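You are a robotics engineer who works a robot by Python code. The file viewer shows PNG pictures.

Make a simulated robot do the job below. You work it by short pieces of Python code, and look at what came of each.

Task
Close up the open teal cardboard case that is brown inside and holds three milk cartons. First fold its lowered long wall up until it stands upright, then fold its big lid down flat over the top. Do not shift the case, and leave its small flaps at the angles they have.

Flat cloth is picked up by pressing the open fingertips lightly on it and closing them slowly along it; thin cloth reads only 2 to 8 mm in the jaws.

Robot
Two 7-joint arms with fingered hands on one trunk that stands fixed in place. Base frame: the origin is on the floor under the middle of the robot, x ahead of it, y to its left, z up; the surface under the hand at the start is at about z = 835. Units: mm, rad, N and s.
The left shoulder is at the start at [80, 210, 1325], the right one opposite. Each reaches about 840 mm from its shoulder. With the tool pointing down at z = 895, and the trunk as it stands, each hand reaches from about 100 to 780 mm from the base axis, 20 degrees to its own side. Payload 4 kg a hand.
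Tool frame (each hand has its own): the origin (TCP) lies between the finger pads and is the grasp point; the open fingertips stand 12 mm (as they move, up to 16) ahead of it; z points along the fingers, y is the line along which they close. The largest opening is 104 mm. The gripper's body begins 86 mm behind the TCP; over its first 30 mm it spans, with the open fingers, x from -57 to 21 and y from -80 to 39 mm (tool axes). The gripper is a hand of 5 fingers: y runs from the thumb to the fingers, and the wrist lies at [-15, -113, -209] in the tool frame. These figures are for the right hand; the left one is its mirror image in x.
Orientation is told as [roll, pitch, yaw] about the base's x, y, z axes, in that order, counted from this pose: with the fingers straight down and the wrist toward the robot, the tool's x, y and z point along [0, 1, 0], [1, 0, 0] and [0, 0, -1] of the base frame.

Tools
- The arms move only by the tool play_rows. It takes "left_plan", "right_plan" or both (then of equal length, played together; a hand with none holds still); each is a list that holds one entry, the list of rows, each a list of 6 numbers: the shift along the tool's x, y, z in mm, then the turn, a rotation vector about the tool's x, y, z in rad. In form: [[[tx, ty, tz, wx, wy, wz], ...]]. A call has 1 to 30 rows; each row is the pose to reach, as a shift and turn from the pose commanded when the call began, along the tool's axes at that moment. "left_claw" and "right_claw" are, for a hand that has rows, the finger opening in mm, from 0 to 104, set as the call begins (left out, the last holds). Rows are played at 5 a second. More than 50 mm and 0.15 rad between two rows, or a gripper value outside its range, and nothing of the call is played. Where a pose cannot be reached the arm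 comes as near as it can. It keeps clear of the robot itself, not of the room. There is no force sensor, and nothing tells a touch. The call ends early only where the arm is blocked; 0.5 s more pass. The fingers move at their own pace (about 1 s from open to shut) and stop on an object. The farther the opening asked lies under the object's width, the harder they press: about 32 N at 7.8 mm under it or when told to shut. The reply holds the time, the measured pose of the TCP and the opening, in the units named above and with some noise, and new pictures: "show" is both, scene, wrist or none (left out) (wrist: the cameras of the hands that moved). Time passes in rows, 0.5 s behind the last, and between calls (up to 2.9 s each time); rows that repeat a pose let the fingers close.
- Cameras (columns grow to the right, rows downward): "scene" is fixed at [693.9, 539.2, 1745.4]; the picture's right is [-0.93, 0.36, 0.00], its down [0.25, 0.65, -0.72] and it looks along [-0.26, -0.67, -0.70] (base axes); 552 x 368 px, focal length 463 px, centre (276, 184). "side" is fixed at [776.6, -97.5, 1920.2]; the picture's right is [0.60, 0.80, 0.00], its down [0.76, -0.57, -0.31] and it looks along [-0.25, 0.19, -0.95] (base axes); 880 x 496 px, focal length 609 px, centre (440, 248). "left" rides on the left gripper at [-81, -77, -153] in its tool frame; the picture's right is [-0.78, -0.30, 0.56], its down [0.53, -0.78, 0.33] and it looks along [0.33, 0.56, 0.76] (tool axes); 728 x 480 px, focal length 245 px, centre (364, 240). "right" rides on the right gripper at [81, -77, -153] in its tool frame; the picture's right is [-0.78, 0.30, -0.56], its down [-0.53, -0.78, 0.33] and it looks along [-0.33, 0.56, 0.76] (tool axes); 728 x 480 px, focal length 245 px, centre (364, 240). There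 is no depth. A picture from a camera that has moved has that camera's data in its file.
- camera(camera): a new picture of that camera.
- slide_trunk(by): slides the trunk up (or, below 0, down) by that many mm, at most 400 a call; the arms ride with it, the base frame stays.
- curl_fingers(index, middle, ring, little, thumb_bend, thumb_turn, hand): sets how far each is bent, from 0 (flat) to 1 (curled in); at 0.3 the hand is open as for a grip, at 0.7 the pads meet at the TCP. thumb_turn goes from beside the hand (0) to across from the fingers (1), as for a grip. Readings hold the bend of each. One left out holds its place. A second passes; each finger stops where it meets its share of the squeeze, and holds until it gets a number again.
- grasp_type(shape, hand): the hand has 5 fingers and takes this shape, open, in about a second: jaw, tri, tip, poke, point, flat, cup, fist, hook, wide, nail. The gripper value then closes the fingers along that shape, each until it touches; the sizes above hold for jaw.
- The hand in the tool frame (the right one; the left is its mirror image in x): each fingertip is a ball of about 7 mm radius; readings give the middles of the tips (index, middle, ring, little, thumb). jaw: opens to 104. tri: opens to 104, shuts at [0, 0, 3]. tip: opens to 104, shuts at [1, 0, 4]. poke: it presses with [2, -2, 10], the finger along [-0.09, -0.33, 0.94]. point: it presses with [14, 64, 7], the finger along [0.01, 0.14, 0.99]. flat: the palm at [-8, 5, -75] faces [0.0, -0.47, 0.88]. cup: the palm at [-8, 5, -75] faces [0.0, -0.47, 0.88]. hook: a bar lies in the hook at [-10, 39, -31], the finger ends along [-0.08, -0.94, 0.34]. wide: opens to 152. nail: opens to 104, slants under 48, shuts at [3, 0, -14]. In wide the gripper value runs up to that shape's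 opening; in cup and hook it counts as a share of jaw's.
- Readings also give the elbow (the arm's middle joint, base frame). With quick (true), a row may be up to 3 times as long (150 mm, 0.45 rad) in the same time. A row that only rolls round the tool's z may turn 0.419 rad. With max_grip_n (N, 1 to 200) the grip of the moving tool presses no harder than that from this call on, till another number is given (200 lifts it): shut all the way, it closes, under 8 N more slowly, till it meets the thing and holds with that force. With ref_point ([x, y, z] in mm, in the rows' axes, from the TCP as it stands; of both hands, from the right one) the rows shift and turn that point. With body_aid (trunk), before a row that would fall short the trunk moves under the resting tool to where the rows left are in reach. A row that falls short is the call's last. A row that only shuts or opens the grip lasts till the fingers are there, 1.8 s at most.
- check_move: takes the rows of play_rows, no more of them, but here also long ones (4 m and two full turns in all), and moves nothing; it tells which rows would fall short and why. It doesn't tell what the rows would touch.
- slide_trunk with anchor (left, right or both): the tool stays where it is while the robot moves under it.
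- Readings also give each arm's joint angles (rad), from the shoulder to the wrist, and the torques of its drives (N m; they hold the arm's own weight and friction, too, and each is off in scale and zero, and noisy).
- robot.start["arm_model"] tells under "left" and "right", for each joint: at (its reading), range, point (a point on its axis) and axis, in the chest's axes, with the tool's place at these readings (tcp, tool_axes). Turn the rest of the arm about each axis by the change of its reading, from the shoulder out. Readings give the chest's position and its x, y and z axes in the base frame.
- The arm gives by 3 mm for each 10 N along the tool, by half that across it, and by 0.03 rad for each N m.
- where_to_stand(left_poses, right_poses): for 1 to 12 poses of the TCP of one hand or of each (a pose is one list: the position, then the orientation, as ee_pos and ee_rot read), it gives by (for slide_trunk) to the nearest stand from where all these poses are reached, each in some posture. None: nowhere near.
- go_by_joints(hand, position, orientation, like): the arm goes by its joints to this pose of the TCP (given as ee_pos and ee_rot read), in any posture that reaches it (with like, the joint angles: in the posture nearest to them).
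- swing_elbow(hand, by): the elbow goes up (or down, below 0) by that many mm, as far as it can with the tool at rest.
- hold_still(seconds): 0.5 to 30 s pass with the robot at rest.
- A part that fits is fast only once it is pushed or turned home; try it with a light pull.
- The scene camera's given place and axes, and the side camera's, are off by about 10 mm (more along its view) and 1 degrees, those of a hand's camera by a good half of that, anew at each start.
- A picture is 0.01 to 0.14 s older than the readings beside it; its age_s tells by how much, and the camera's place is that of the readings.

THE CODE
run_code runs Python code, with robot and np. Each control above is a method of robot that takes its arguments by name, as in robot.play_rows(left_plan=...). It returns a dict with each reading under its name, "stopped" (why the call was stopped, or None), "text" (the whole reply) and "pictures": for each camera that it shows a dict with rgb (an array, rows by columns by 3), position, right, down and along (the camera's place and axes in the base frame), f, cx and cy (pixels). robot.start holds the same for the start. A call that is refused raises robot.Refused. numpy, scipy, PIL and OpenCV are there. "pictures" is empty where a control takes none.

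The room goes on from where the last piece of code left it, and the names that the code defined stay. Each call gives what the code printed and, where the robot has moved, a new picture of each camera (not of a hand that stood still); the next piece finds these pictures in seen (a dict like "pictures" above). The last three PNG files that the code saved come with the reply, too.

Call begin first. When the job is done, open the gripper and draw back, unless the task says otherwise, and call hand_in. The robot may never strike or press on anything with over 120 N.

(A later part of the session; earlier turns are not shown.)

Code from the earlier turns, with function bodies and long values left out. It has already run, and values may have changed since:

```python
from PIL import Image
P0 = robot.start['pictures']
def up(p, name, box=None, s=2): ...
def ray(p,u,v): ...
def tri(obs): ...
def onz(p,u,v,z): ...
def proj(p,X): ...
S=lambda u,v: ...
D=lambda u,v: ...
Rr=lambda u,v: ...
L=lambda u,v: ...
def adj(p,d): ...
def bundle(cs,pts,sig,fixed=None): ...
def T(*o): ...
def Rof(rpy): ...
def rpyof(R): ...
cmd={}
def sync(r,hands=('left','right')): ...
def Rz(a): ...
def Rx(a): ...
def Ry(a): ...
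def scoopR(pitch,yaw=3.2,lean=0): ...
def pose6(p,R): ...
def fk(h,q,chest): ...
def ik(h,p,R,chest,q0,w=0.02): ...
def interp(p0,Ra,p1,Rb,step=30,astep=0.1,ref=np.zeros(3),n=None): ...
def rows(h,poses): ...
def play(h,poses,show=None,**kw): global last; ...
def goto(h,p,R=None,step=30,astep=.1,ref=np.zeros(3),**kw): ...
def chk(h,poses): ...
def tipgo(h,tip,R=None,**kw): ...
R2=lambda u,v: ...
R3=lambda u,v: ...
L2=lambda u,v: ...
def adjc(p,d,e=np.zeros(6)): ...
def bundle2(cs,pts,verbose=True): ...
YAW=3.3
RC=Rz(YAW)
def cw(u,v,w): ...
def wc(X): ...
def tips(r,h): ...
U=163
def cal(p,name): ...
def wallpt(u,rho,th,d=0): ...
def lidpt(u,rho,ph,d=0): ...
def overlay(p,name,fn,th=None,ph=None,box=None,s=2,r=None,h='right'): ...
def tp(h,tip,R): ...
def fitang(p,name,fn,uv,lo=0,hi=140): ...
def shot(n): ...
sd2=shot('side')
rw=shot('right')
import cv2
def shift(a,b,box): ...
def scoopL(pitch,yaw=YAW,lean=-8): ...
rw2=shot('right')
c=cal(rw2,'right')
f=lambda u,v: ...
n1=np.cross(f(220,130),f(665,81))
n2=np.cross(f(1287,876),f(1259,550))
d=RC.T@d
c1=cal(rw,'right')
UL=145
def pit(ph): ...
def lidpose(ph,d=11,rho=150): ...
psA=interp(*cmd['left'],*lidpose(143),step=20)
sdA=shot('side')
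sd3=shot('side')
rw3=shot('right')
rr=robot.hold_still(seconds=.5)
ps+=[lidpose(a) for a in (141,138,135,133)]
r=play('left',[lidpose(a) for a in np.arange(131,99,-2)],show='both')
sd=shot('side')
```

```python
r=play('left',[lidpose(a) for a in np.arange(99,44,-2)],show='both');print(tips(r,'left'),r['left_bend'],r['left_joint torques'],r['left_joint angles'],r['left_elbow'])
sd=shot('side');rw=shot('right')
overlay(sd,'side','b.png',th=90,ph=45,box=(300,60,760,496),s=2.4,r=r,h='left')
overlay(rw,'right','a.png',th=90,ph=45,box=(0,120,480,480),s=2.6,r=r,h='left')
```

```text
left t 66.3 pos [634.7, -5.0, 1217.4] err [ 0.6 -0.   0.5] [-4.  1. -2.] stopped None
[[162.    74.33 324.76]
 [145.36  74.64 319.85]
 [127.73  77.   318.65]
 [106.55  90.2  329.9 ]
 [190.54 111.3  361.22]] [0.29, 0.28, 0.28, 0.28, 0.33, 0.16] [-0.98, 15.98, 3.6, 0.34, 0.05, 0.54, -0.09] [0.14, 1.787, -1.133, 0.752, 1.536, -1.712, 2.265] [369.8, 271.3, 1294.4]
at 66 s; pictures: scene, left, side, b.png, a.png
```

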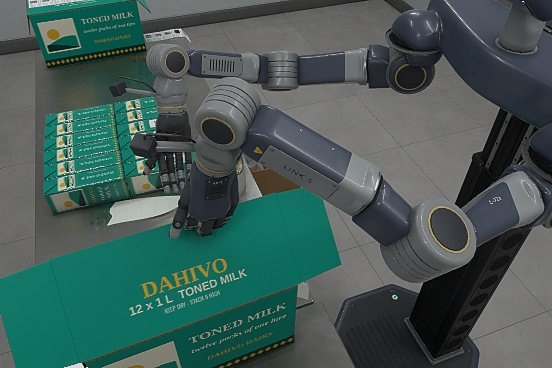

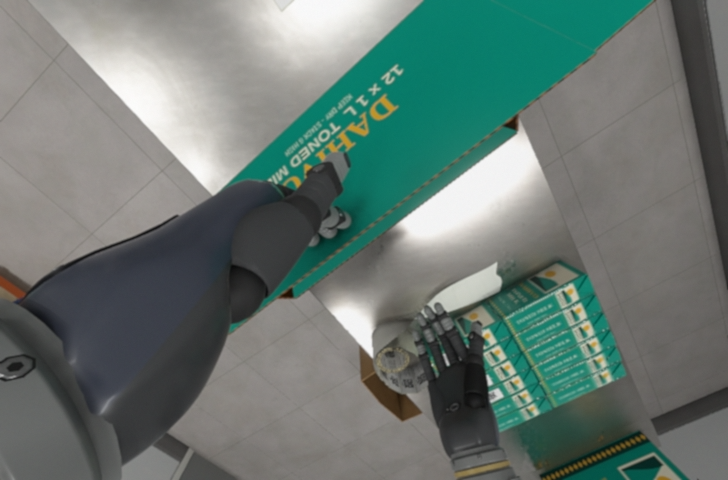

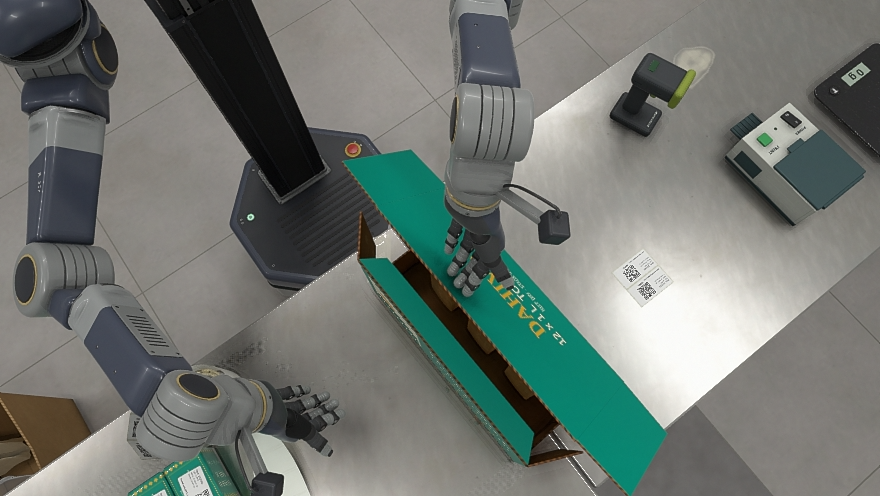

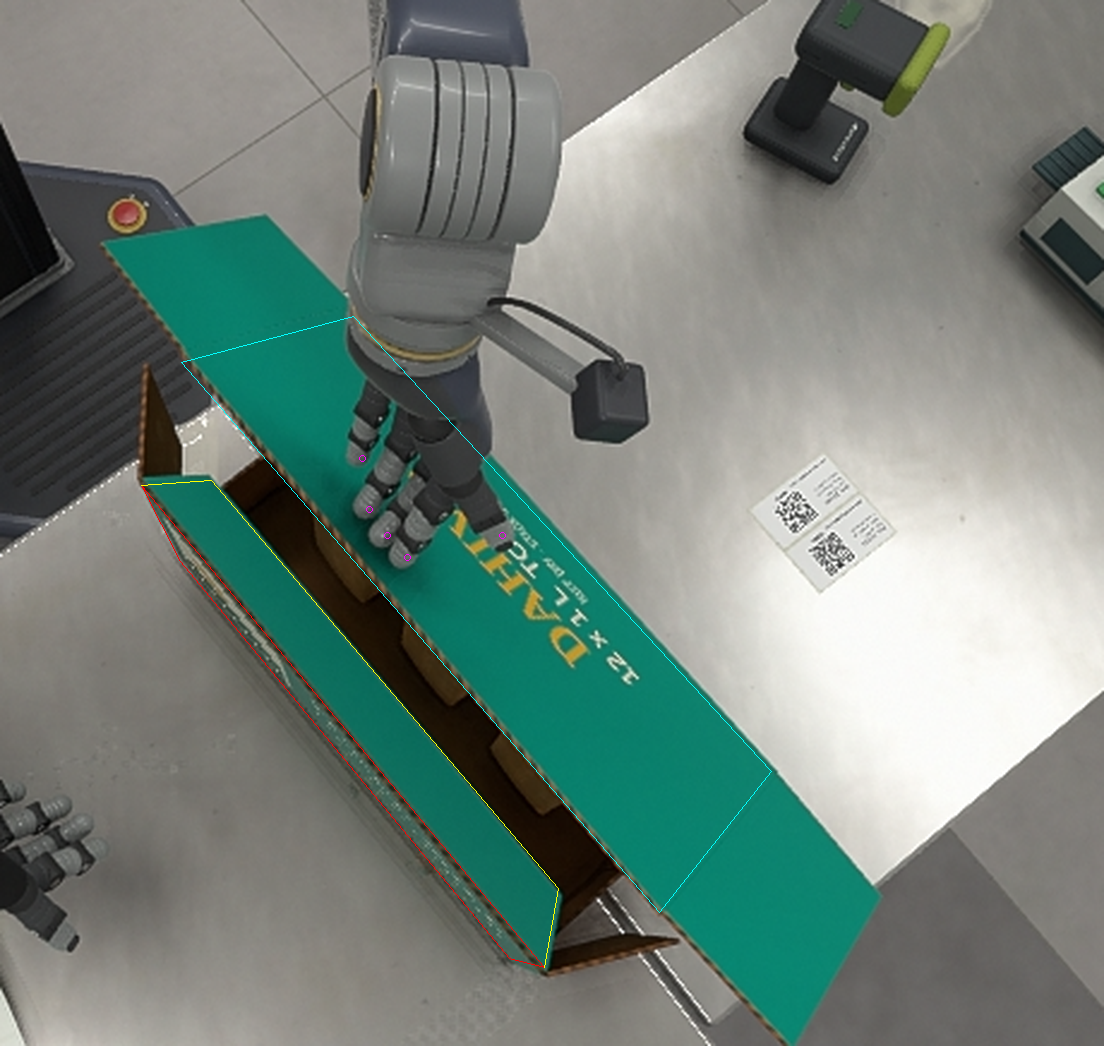

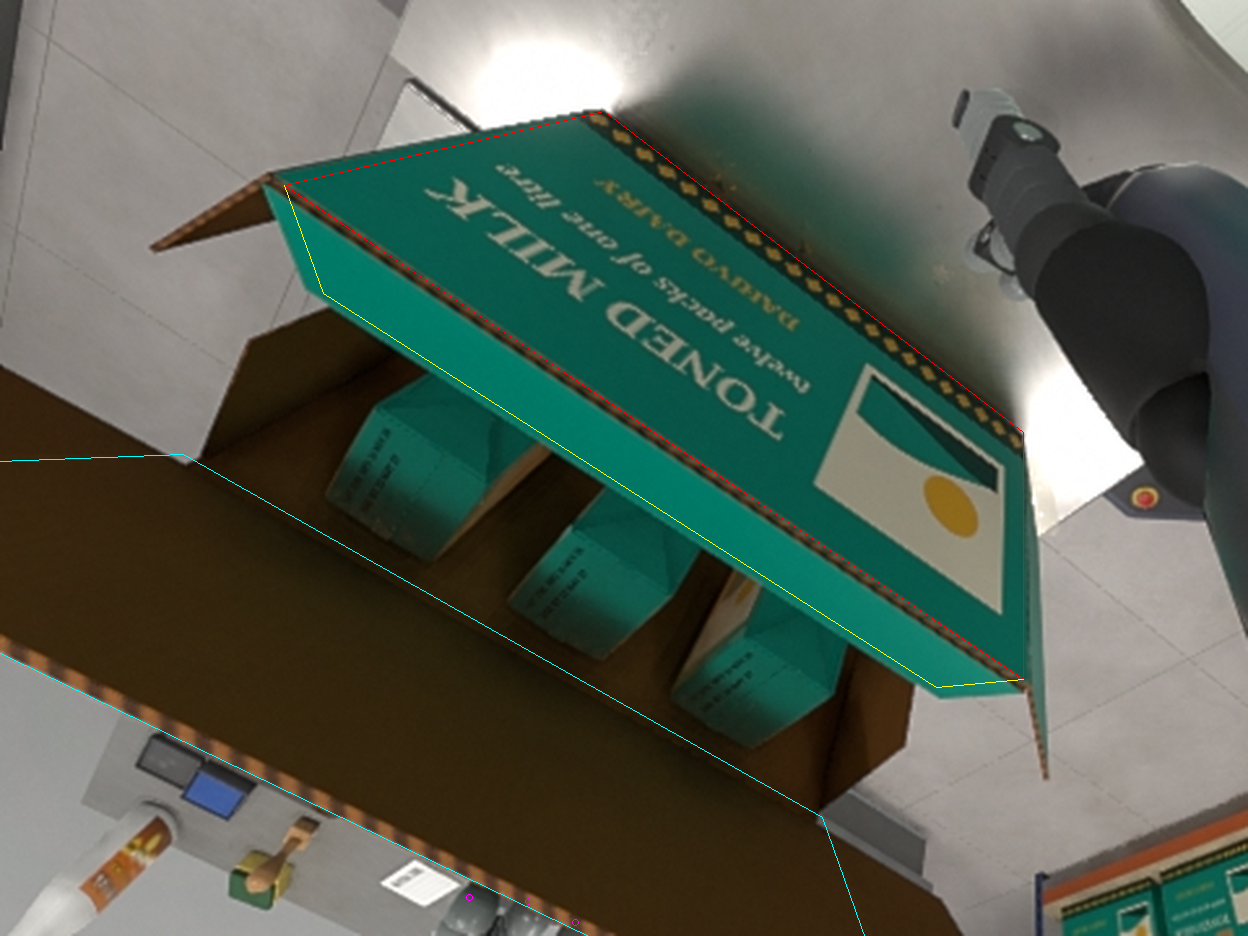

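```python
r=play('left',[lidpose(a) for a in list(np.arange(43,12,-2))+[11.5,10,9,8]],show='both');print(tips(r,'left'),r['left_bend'],r['left_joint torques'],r['left_joint angles'],r['left_elbow'])
sd=shot('side');rw=shot('right')
overlay(sd,'side','b.png',th=90,ph=8,box=(300,120,700,496),s=2.8,r=r,h='left')
overlay(rw,'right','a.png',th=90,ph=8,box=(0,120,480,480),s=2.6,r=r,h='left')
```

```text
left t 70.9 pos [638.8, -59.9, 1129.9] err [0.6 0.8 0.4] [ 0. -3.  0.] stopped None
[[162.2   26.33 242.7 ]
 [145.57  26.93 237.78]
 [127.89  29.01 236.82]
 [106.35  39.9  249.74]
 [189.69  58.31 284.31]] [0.29, 0.28, 0.28, 0.28, 0.33, 0.16] [-0.6, 16.3, 3.14, 0.68, -0.18, 0.39, -0.06] [-0.044, 1.698, -1.286, 0.693, 1.426, -1.627, 2.351] [380.7, 216.4, 1270.2]
at 71 s; pictures: scene, left, side, b.png, a.png
```

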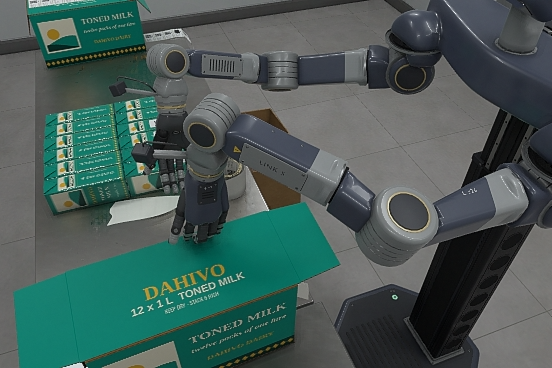

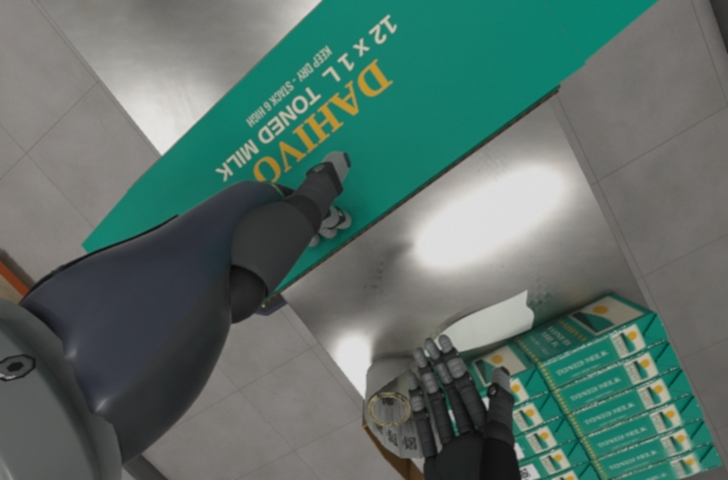

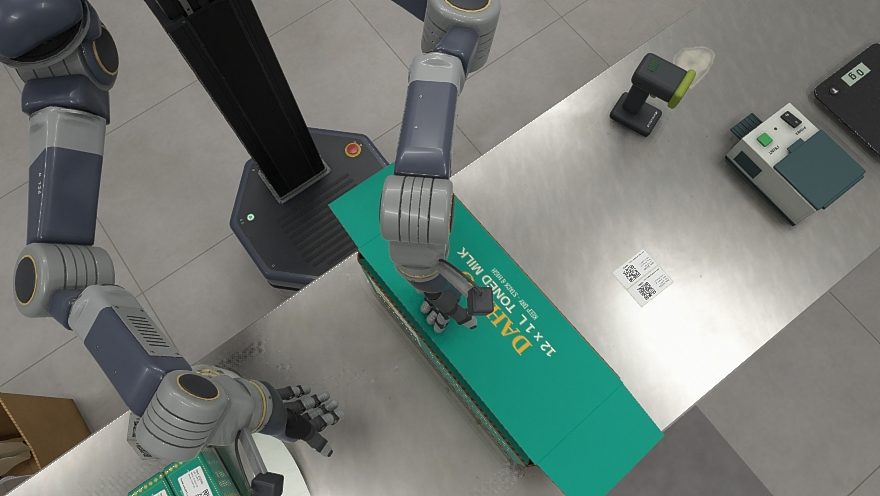

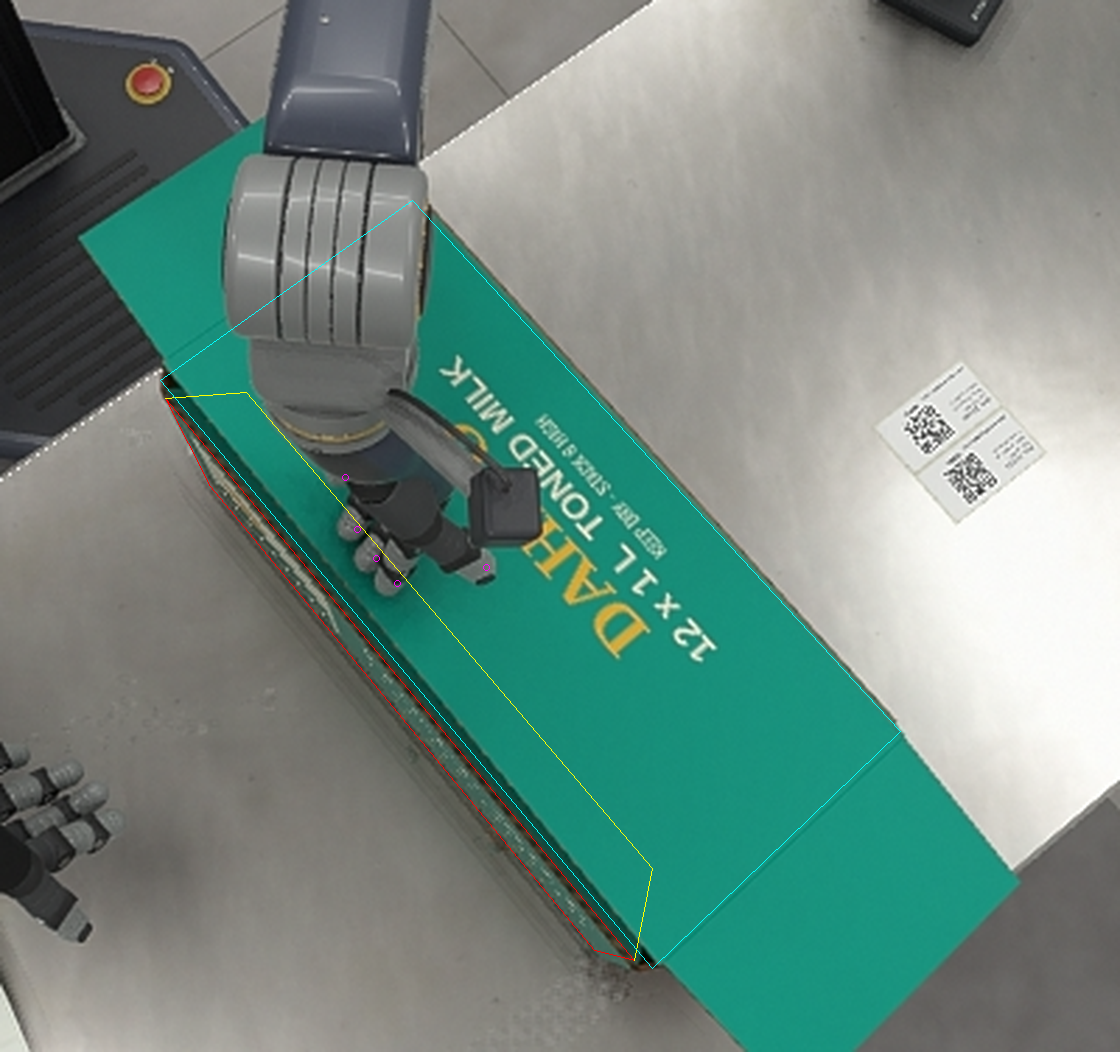

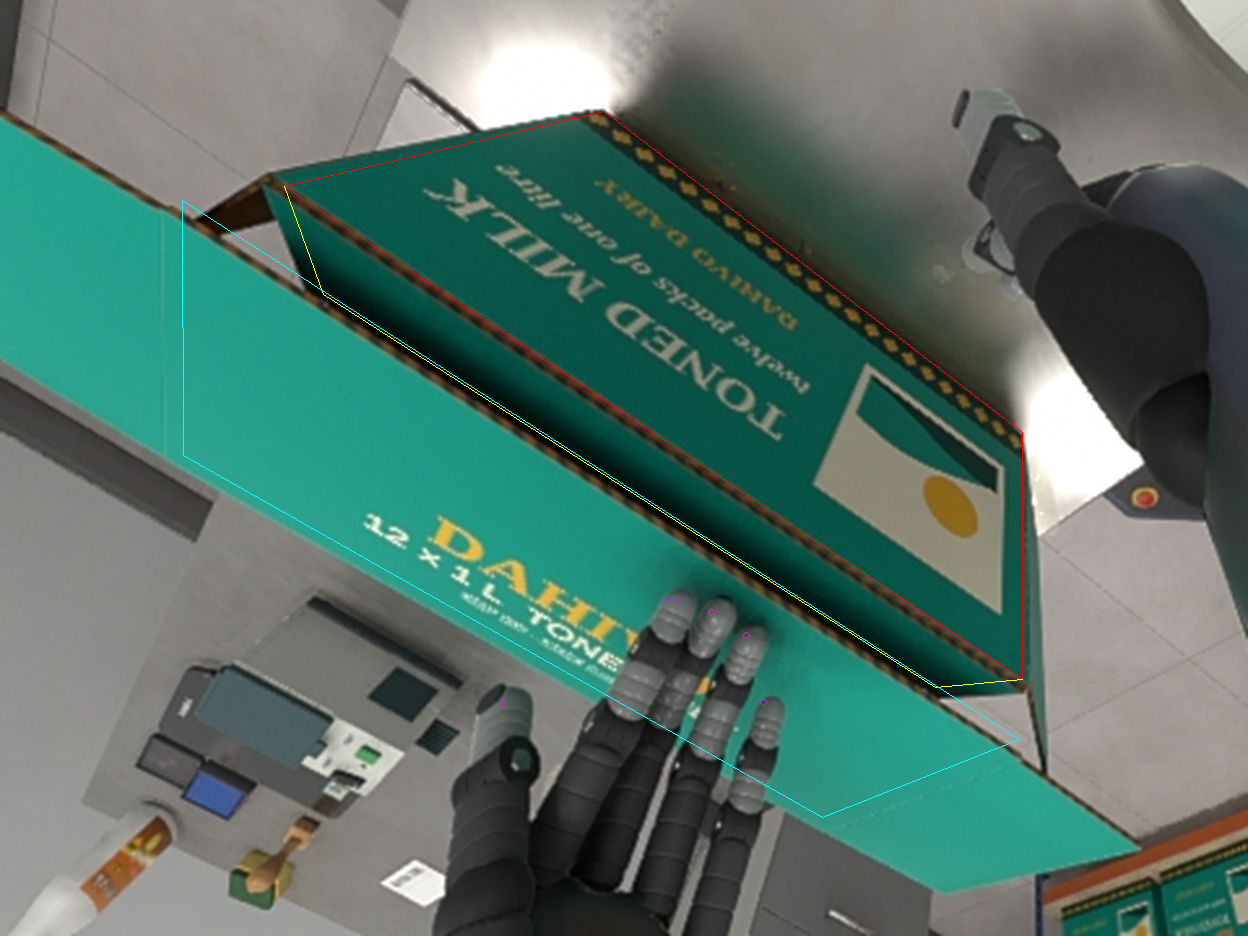

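```python
r=play('left',[lidpose(a) for a in (7,6,5,4,3.3,2.6,2)],show='both');print(tips(r,'left'),r['left_bend'],r['left_joint torques'])
rw=shot('right')
up(rw,'a.png',(0,140,480,460),2.8)
```

```text
left t 72.6 pos [639.1, -65.4, 1113.7] err [ 0.6 -1.2  0.7] [-1. -2. -1.] stopped None
[[162.03  21.77 227.36]
 [145.39  22.44 222.48]
 [127.71  24.5  221.59]
 [106.16  35.07 234.77]
 [189.52  52.91 269.61]] [0.29, 0.28, 0.28, 0.28, 0.33, 0.16] [-1.31, 16.2, 3.05, 0.07, -0.18, 0.35, -0.08]
at 73 s; pictures: scene, left, side, a.png
```

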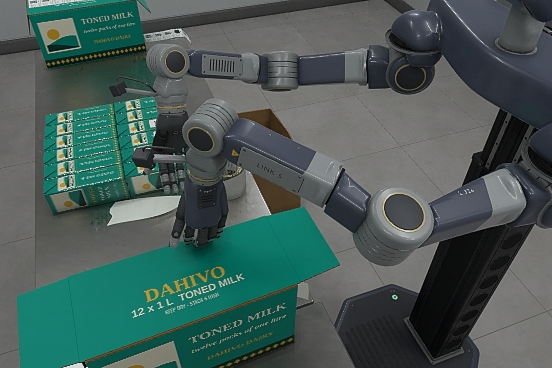

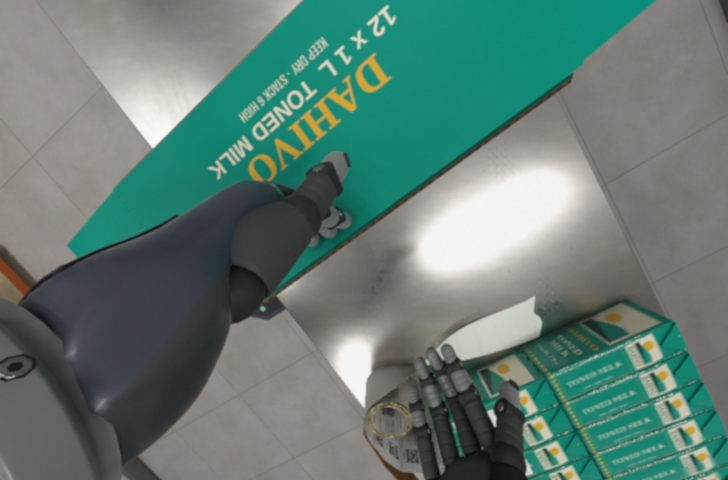

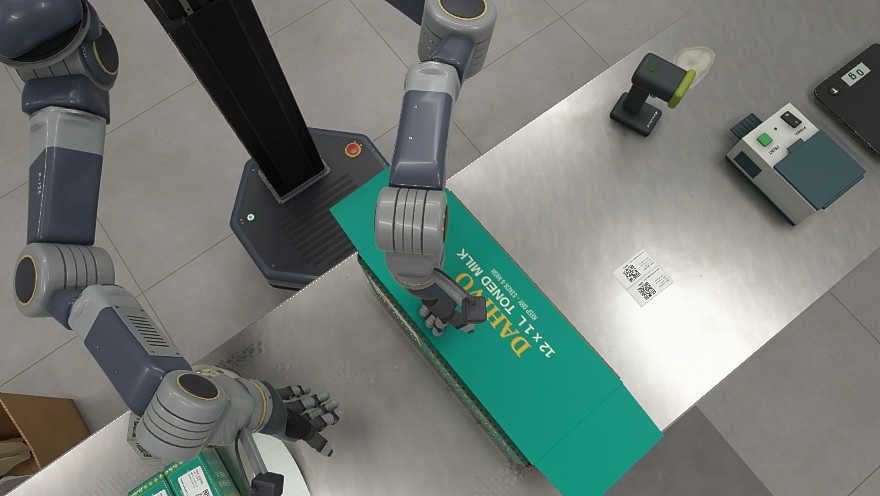

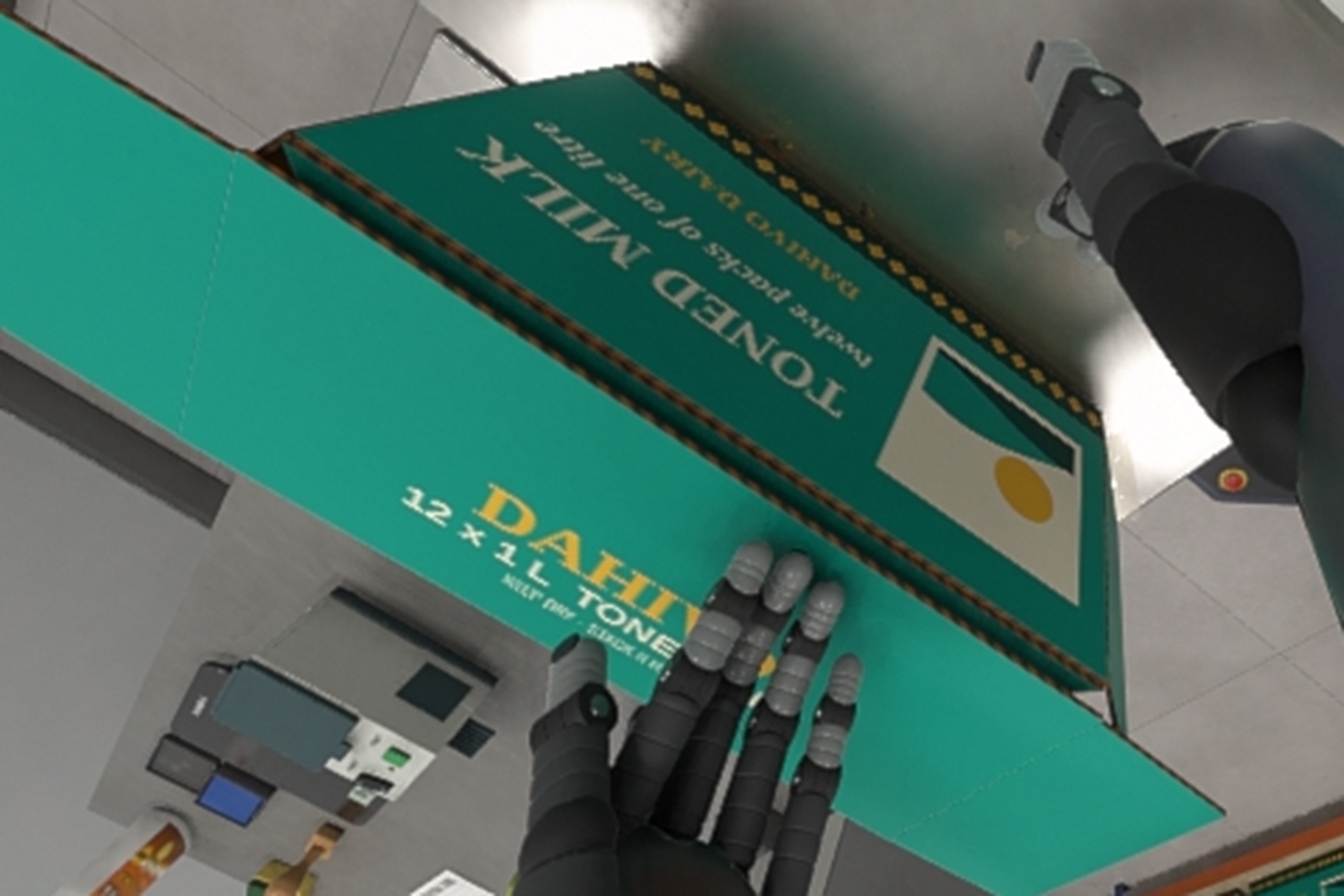

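```python
def gapprof(p):
    c=cal(p,'right');W=np.arange(196,226,1.0);out=[]
    im=p['rgb'].astype(np.float32)
    for w in W:
        q=proj(c,np.array([cw(u,0,w) for u in np.arange(230,330,2)])).astype(np.float32)
        out.append(cv2.remap(im,q[None,:,0]-.5,q[None,:,1]-.5,cv2.INTER_LINEAR)[0].mean(0))
    out=np.array(out);print(' '.join('%d:%d/%d'%(w,o[0],o[1]) for w,o in zip(W,out)))
gapprof(rw)
ims=[rw]
for seq in ((1.5,1.0),(0.6,0.2)):
    r=play('left',[lidpose(a) for a in seq]);print(tips(r,'left')[:3,2],r['left_bend'],r['left_joint torques'])
    rw=shot('right');gapprof(rw);ims.append(rw)
Image.fromarray(np.vstack([cv2.resize(p['rgb'][165:245,60:240].astype(np.uint8),None,fx=5.5,fy=5.5,interpolation=cv2.INTER_CUBIC) for p in ims])).save('a.png')
```

```text
196:5/78 197:5/78 198:6/78 199:9/77 200:19/77 201:36/77 202:50/68 203:58/55 204:59/45 205:51/35 206:44/33 207:41/43 208:35/54 209:20/56 210:9/54 211:4/52 212:3/49 213:2/44 214:0/37 215:1/32 216:5/27 217:16/27 218:36/35 219:49/47 220:52/66 221:58/105 222:52/132 223:36/138 224:29/139 225:27/140
left t 73.5 pos [638.7, -63.9, 1109.7] err [ 0.1  0.8 -0.5] [-4. -3. -2.] stopped None
[223.4  218.51 217.61] [0.29, 0.28, 0.28, 0.28, 0.33, 0.16] [-0.75, 16.25, 2.98, 0.76, -0.25, 0.41, -0.03]
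196:5/78 197:5/78 198:5/77 199:9/76 200:18/75 201:37/76 202:53/69 203:61/58 204:63/48 205:53/36 206:44/33 207:41/42 208:35/53 209:21/55 210:8/51 211:3/48 212:3/44 213:8/40 214:20/39 215:36/42 216:43/48 217:48/72 218:56/111 219:48/133 220:34/137 221:28/138 222:26/139 223:26/139 224:26/139 225:26/139
left t 74.2 pos [640.0, -65.1, 1108.2] err [ 1.4 -0.1  0.2] [ 4. -4. -4.] stopped None
[222.38 217.46 216.56] [0.29, 0.28, 0.28, 0.28, 0.33, 0.16] [-1.22, 16.42, 2.98, -0.07, -0.19, 0.36, -0.1]
196:5/80 197:5/80 198:6/80 199:9/78 200:19/78 201:40/79 202:58/74 203:69/64 204:71/55 205:58/40 206:45/36 207:42/49 208:39/66 209:27/71 210:16/69 211:19/66 212:27/60 213:29/50 214:33/58 215:48/95 216:53/131 217:41/142 218:31/143 219:28/143 220:28/143 221:28/143 222:28/143 223:28/143 224:28/143 225:28/143
at 74 s; pictures: scene, left, side, a.png
```

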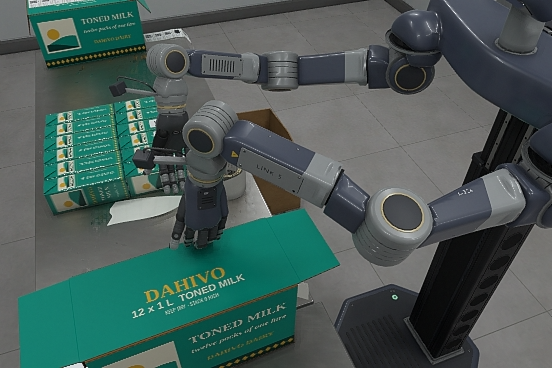

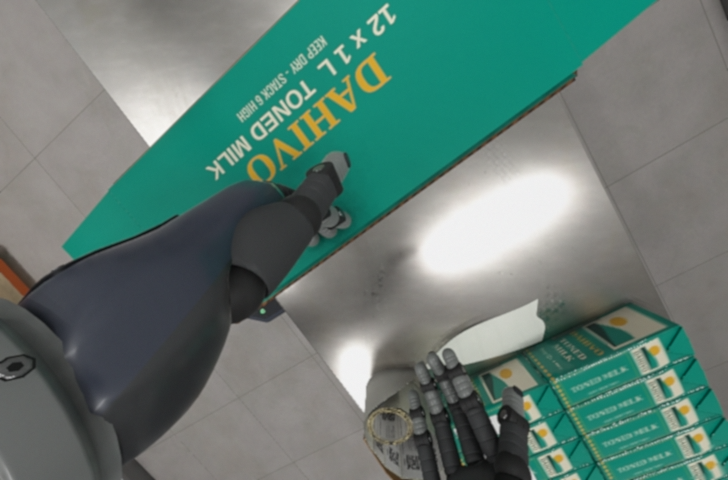

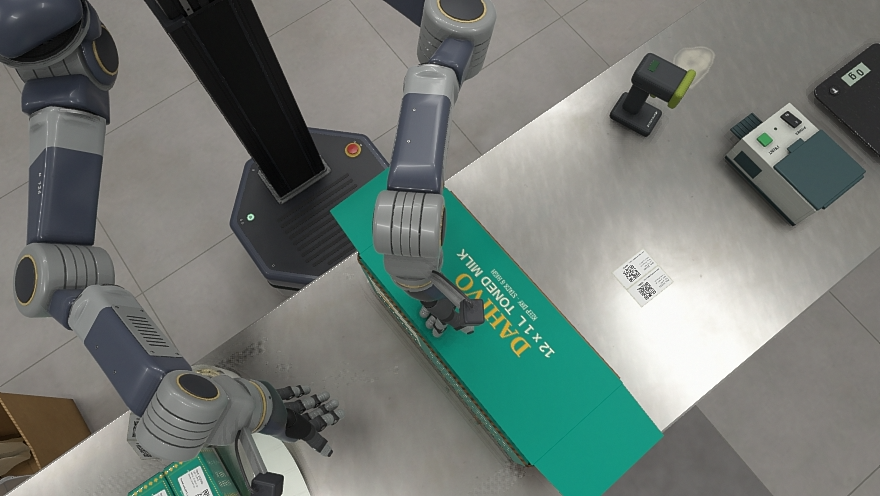

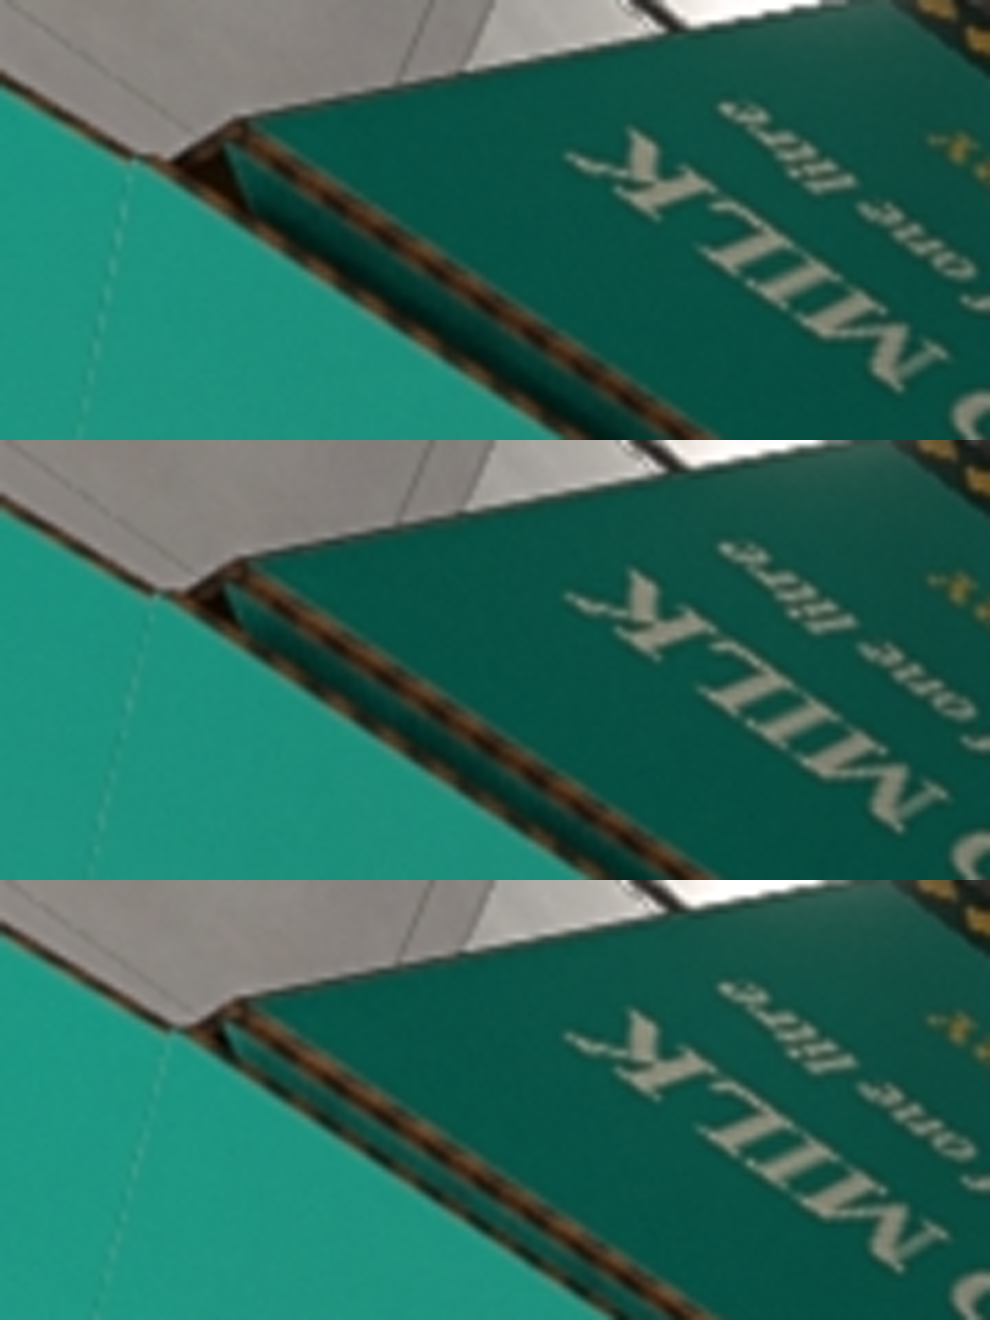

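```python
r=play('left',[lidpose(a) for a in (-0.1,-0.4)]);print(tips(r,'left')[:3,2],r['left_bend'],r['left_joint torques'])
rw=shot('right');gapprof(rw);ims.append(rw)
Image.fromarray(np.vstack([cv2.resize(p['rgb'][165:245,60:240].astype(np.uint8),None,fx=5.5,fy=5.5,interpolation=cv2.INTER_CUBIC) for p in ims[-2:]])).save('a.png')
up(rw,'b.png',(280,290,460,450),6)
```

```text
left t 75.1 pos [641.0, -64.8, 1106.4] err [2.4 0.3 0. ] [ 5. -6. -1.] stopped None
[220.67 215.73 216.55] [0.29, 0.28, 0.28, 0.28, 0.33, 0.16] [-1.54, 15.17, 2.83, -0.01, -0.13, 0.27, -0.08]
196:6/84 197:6/84 198:7/83 199:11/81 200:23/81 201:45/82 202:61/74 203:72/64 204:72/54 205:57/40 206:45/39 207:44/58 208:41/78 209:29/83 210:22/80 211:27/76 212:30/63 213:28/52 214:38/75 215:54/118 216:50/143 217:37/148 218:31/149 219:30/149 220:30/149 221:30/149 222:30/149 223:30/149 224:30/149 225:30/149
at 75 s; pictures: scene, side, a.png, b.png
```

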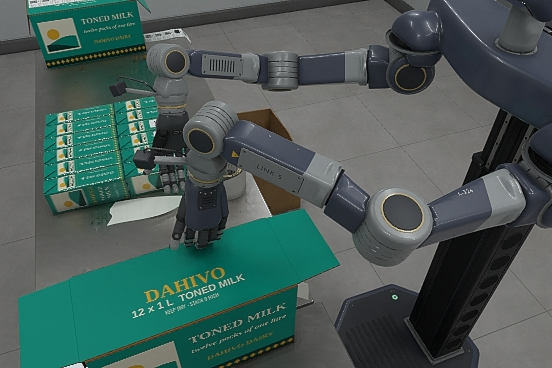

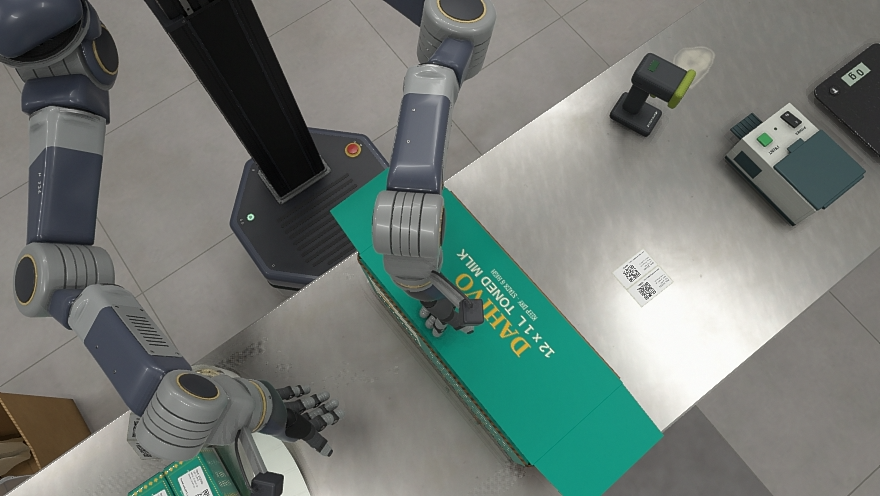

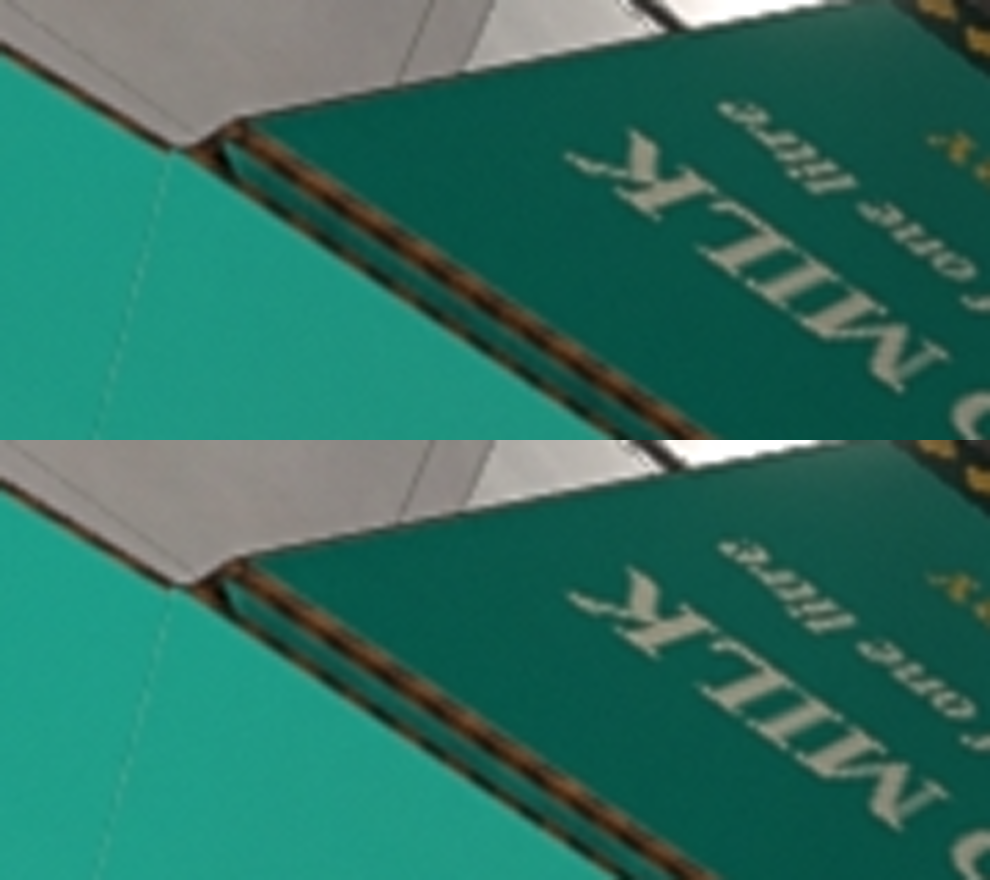

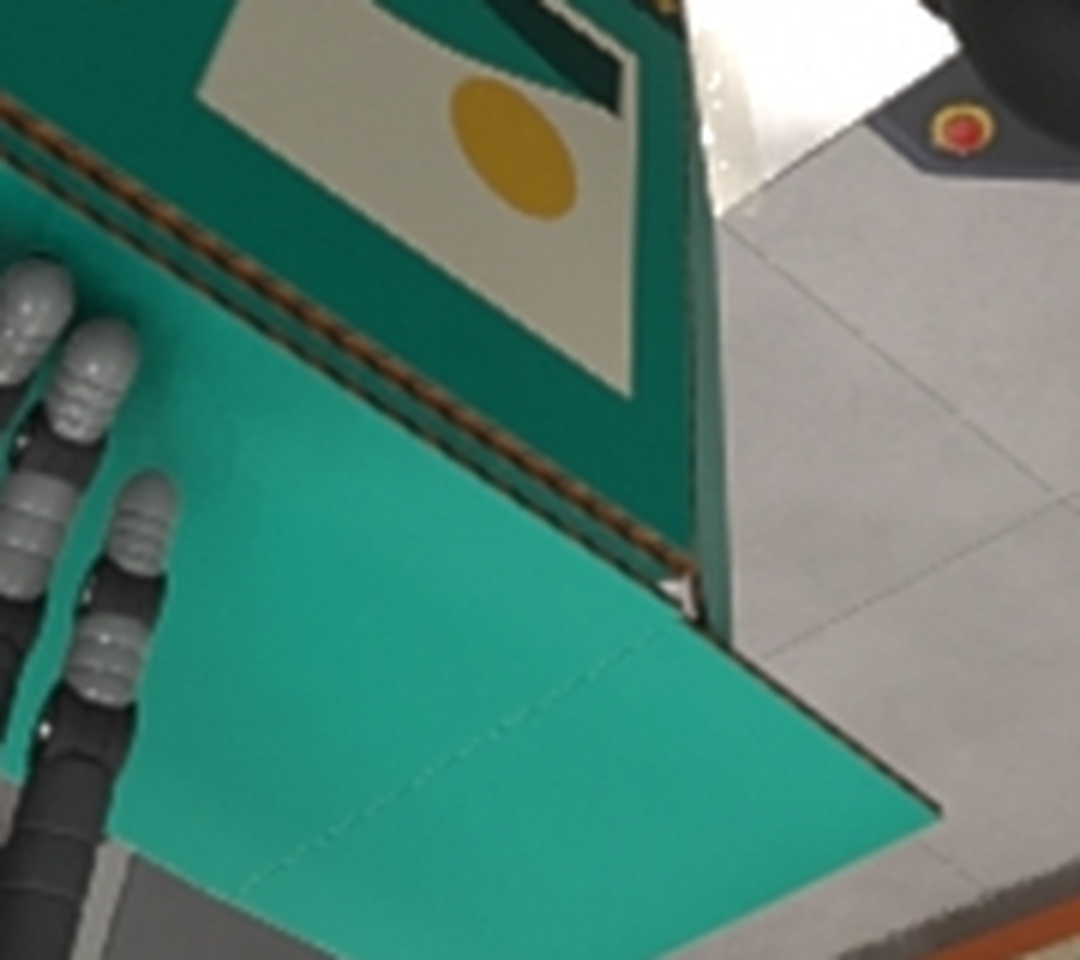

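```python
r=tipgo('left',cw(UL,26,240),step=6)
r=tipgo('left',cw(UL-30,80,330),scoopL(35,YAW,-9),step=20)
robot.hold_still(seconds=3)
rw=shot('right');gapprof(rw)
ps=interp(*cmd['left'],*tp('left',cw(20,380,340),scoopL(30,YAW,-9)),step=25)
chk('left',ps)
r=play('left',ps,show='both')
sdF=shot('side');scF=shot('scene');rwF=shot('right');gapprof(rwF)
print('case shift px',shift(P0['scene'],scF,(180,316,300,364)),'wall',shift(rw3,rwF,(170,170,390,290)))
overlay(sdF,'side','a.png',th=90,ph=0,box=(300,120,700,496),s=2.8)
up(rwF,'b.png',(0,100,480,480),2.6)
up(scF,'c.png',(0,150,400,368),3.4)
```

```text
left t 76.5 pos [639.8, -62.1, 1131.3] err [1.3 0.3 0.9] [-0. -2. -4.] stopped None
left t 78.4 pos [605.2, 1.1, 1229.0] err [1.5 1.9 1.4] [ 0. -3.  7.] stopped None
196:4/71 197:4/71 198:5/71 199:8/69 200:18/69 201:37/70 202:53/65 203:64/58 204:65/49 205:51/36 206:38/32 207:36/48 208:35/67 209:25/74 210:18/72 211:22/68 212:25/57 213:22/45 214:29/61 215:44/99 216:43/123 217:31/128 218:25/129 219:24/129 220:24/129 221:24/129 222:24/129 223:24/129 224:24/129 225:24/129
every row is in reach
left fingertips at the last pose, as now bent (base frame): [[504.0, 327.0, 1189.0], [487.0, 327.0, 1184.0], [470.0, 330.0, 1182.0], [447.0, 342.0, 1193.0], [531.0, 369.0, 1221.0]]
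left t 85.1 pos [491.3, 300.9, 1240.0] err [ 0.4  3.  -0.3] [-3.  1.  5.] stopped None
196:6/85 197:6/85 198:6/85 199:6/85 200:8/84 201:15/82 202:33/83 203:57/83 204:73/75 205:83/67 206:76/55 207:56/40 208:46/46 209:46/67 210:38/82 211:25/83 212:23/80 213:30/72 214:30/57 215:31/59 216:47/98 217:58/142 218:46/158 219:34/159 220:30/159 221:30/160 222:30/159 223:30/159 224:30/159 225:30/159
case shift px [ 0.03 -0.12] wall [ 0.56 -0.04]
at 85 s; pictures: scene, left, side, a.png, b.png, c.png
```

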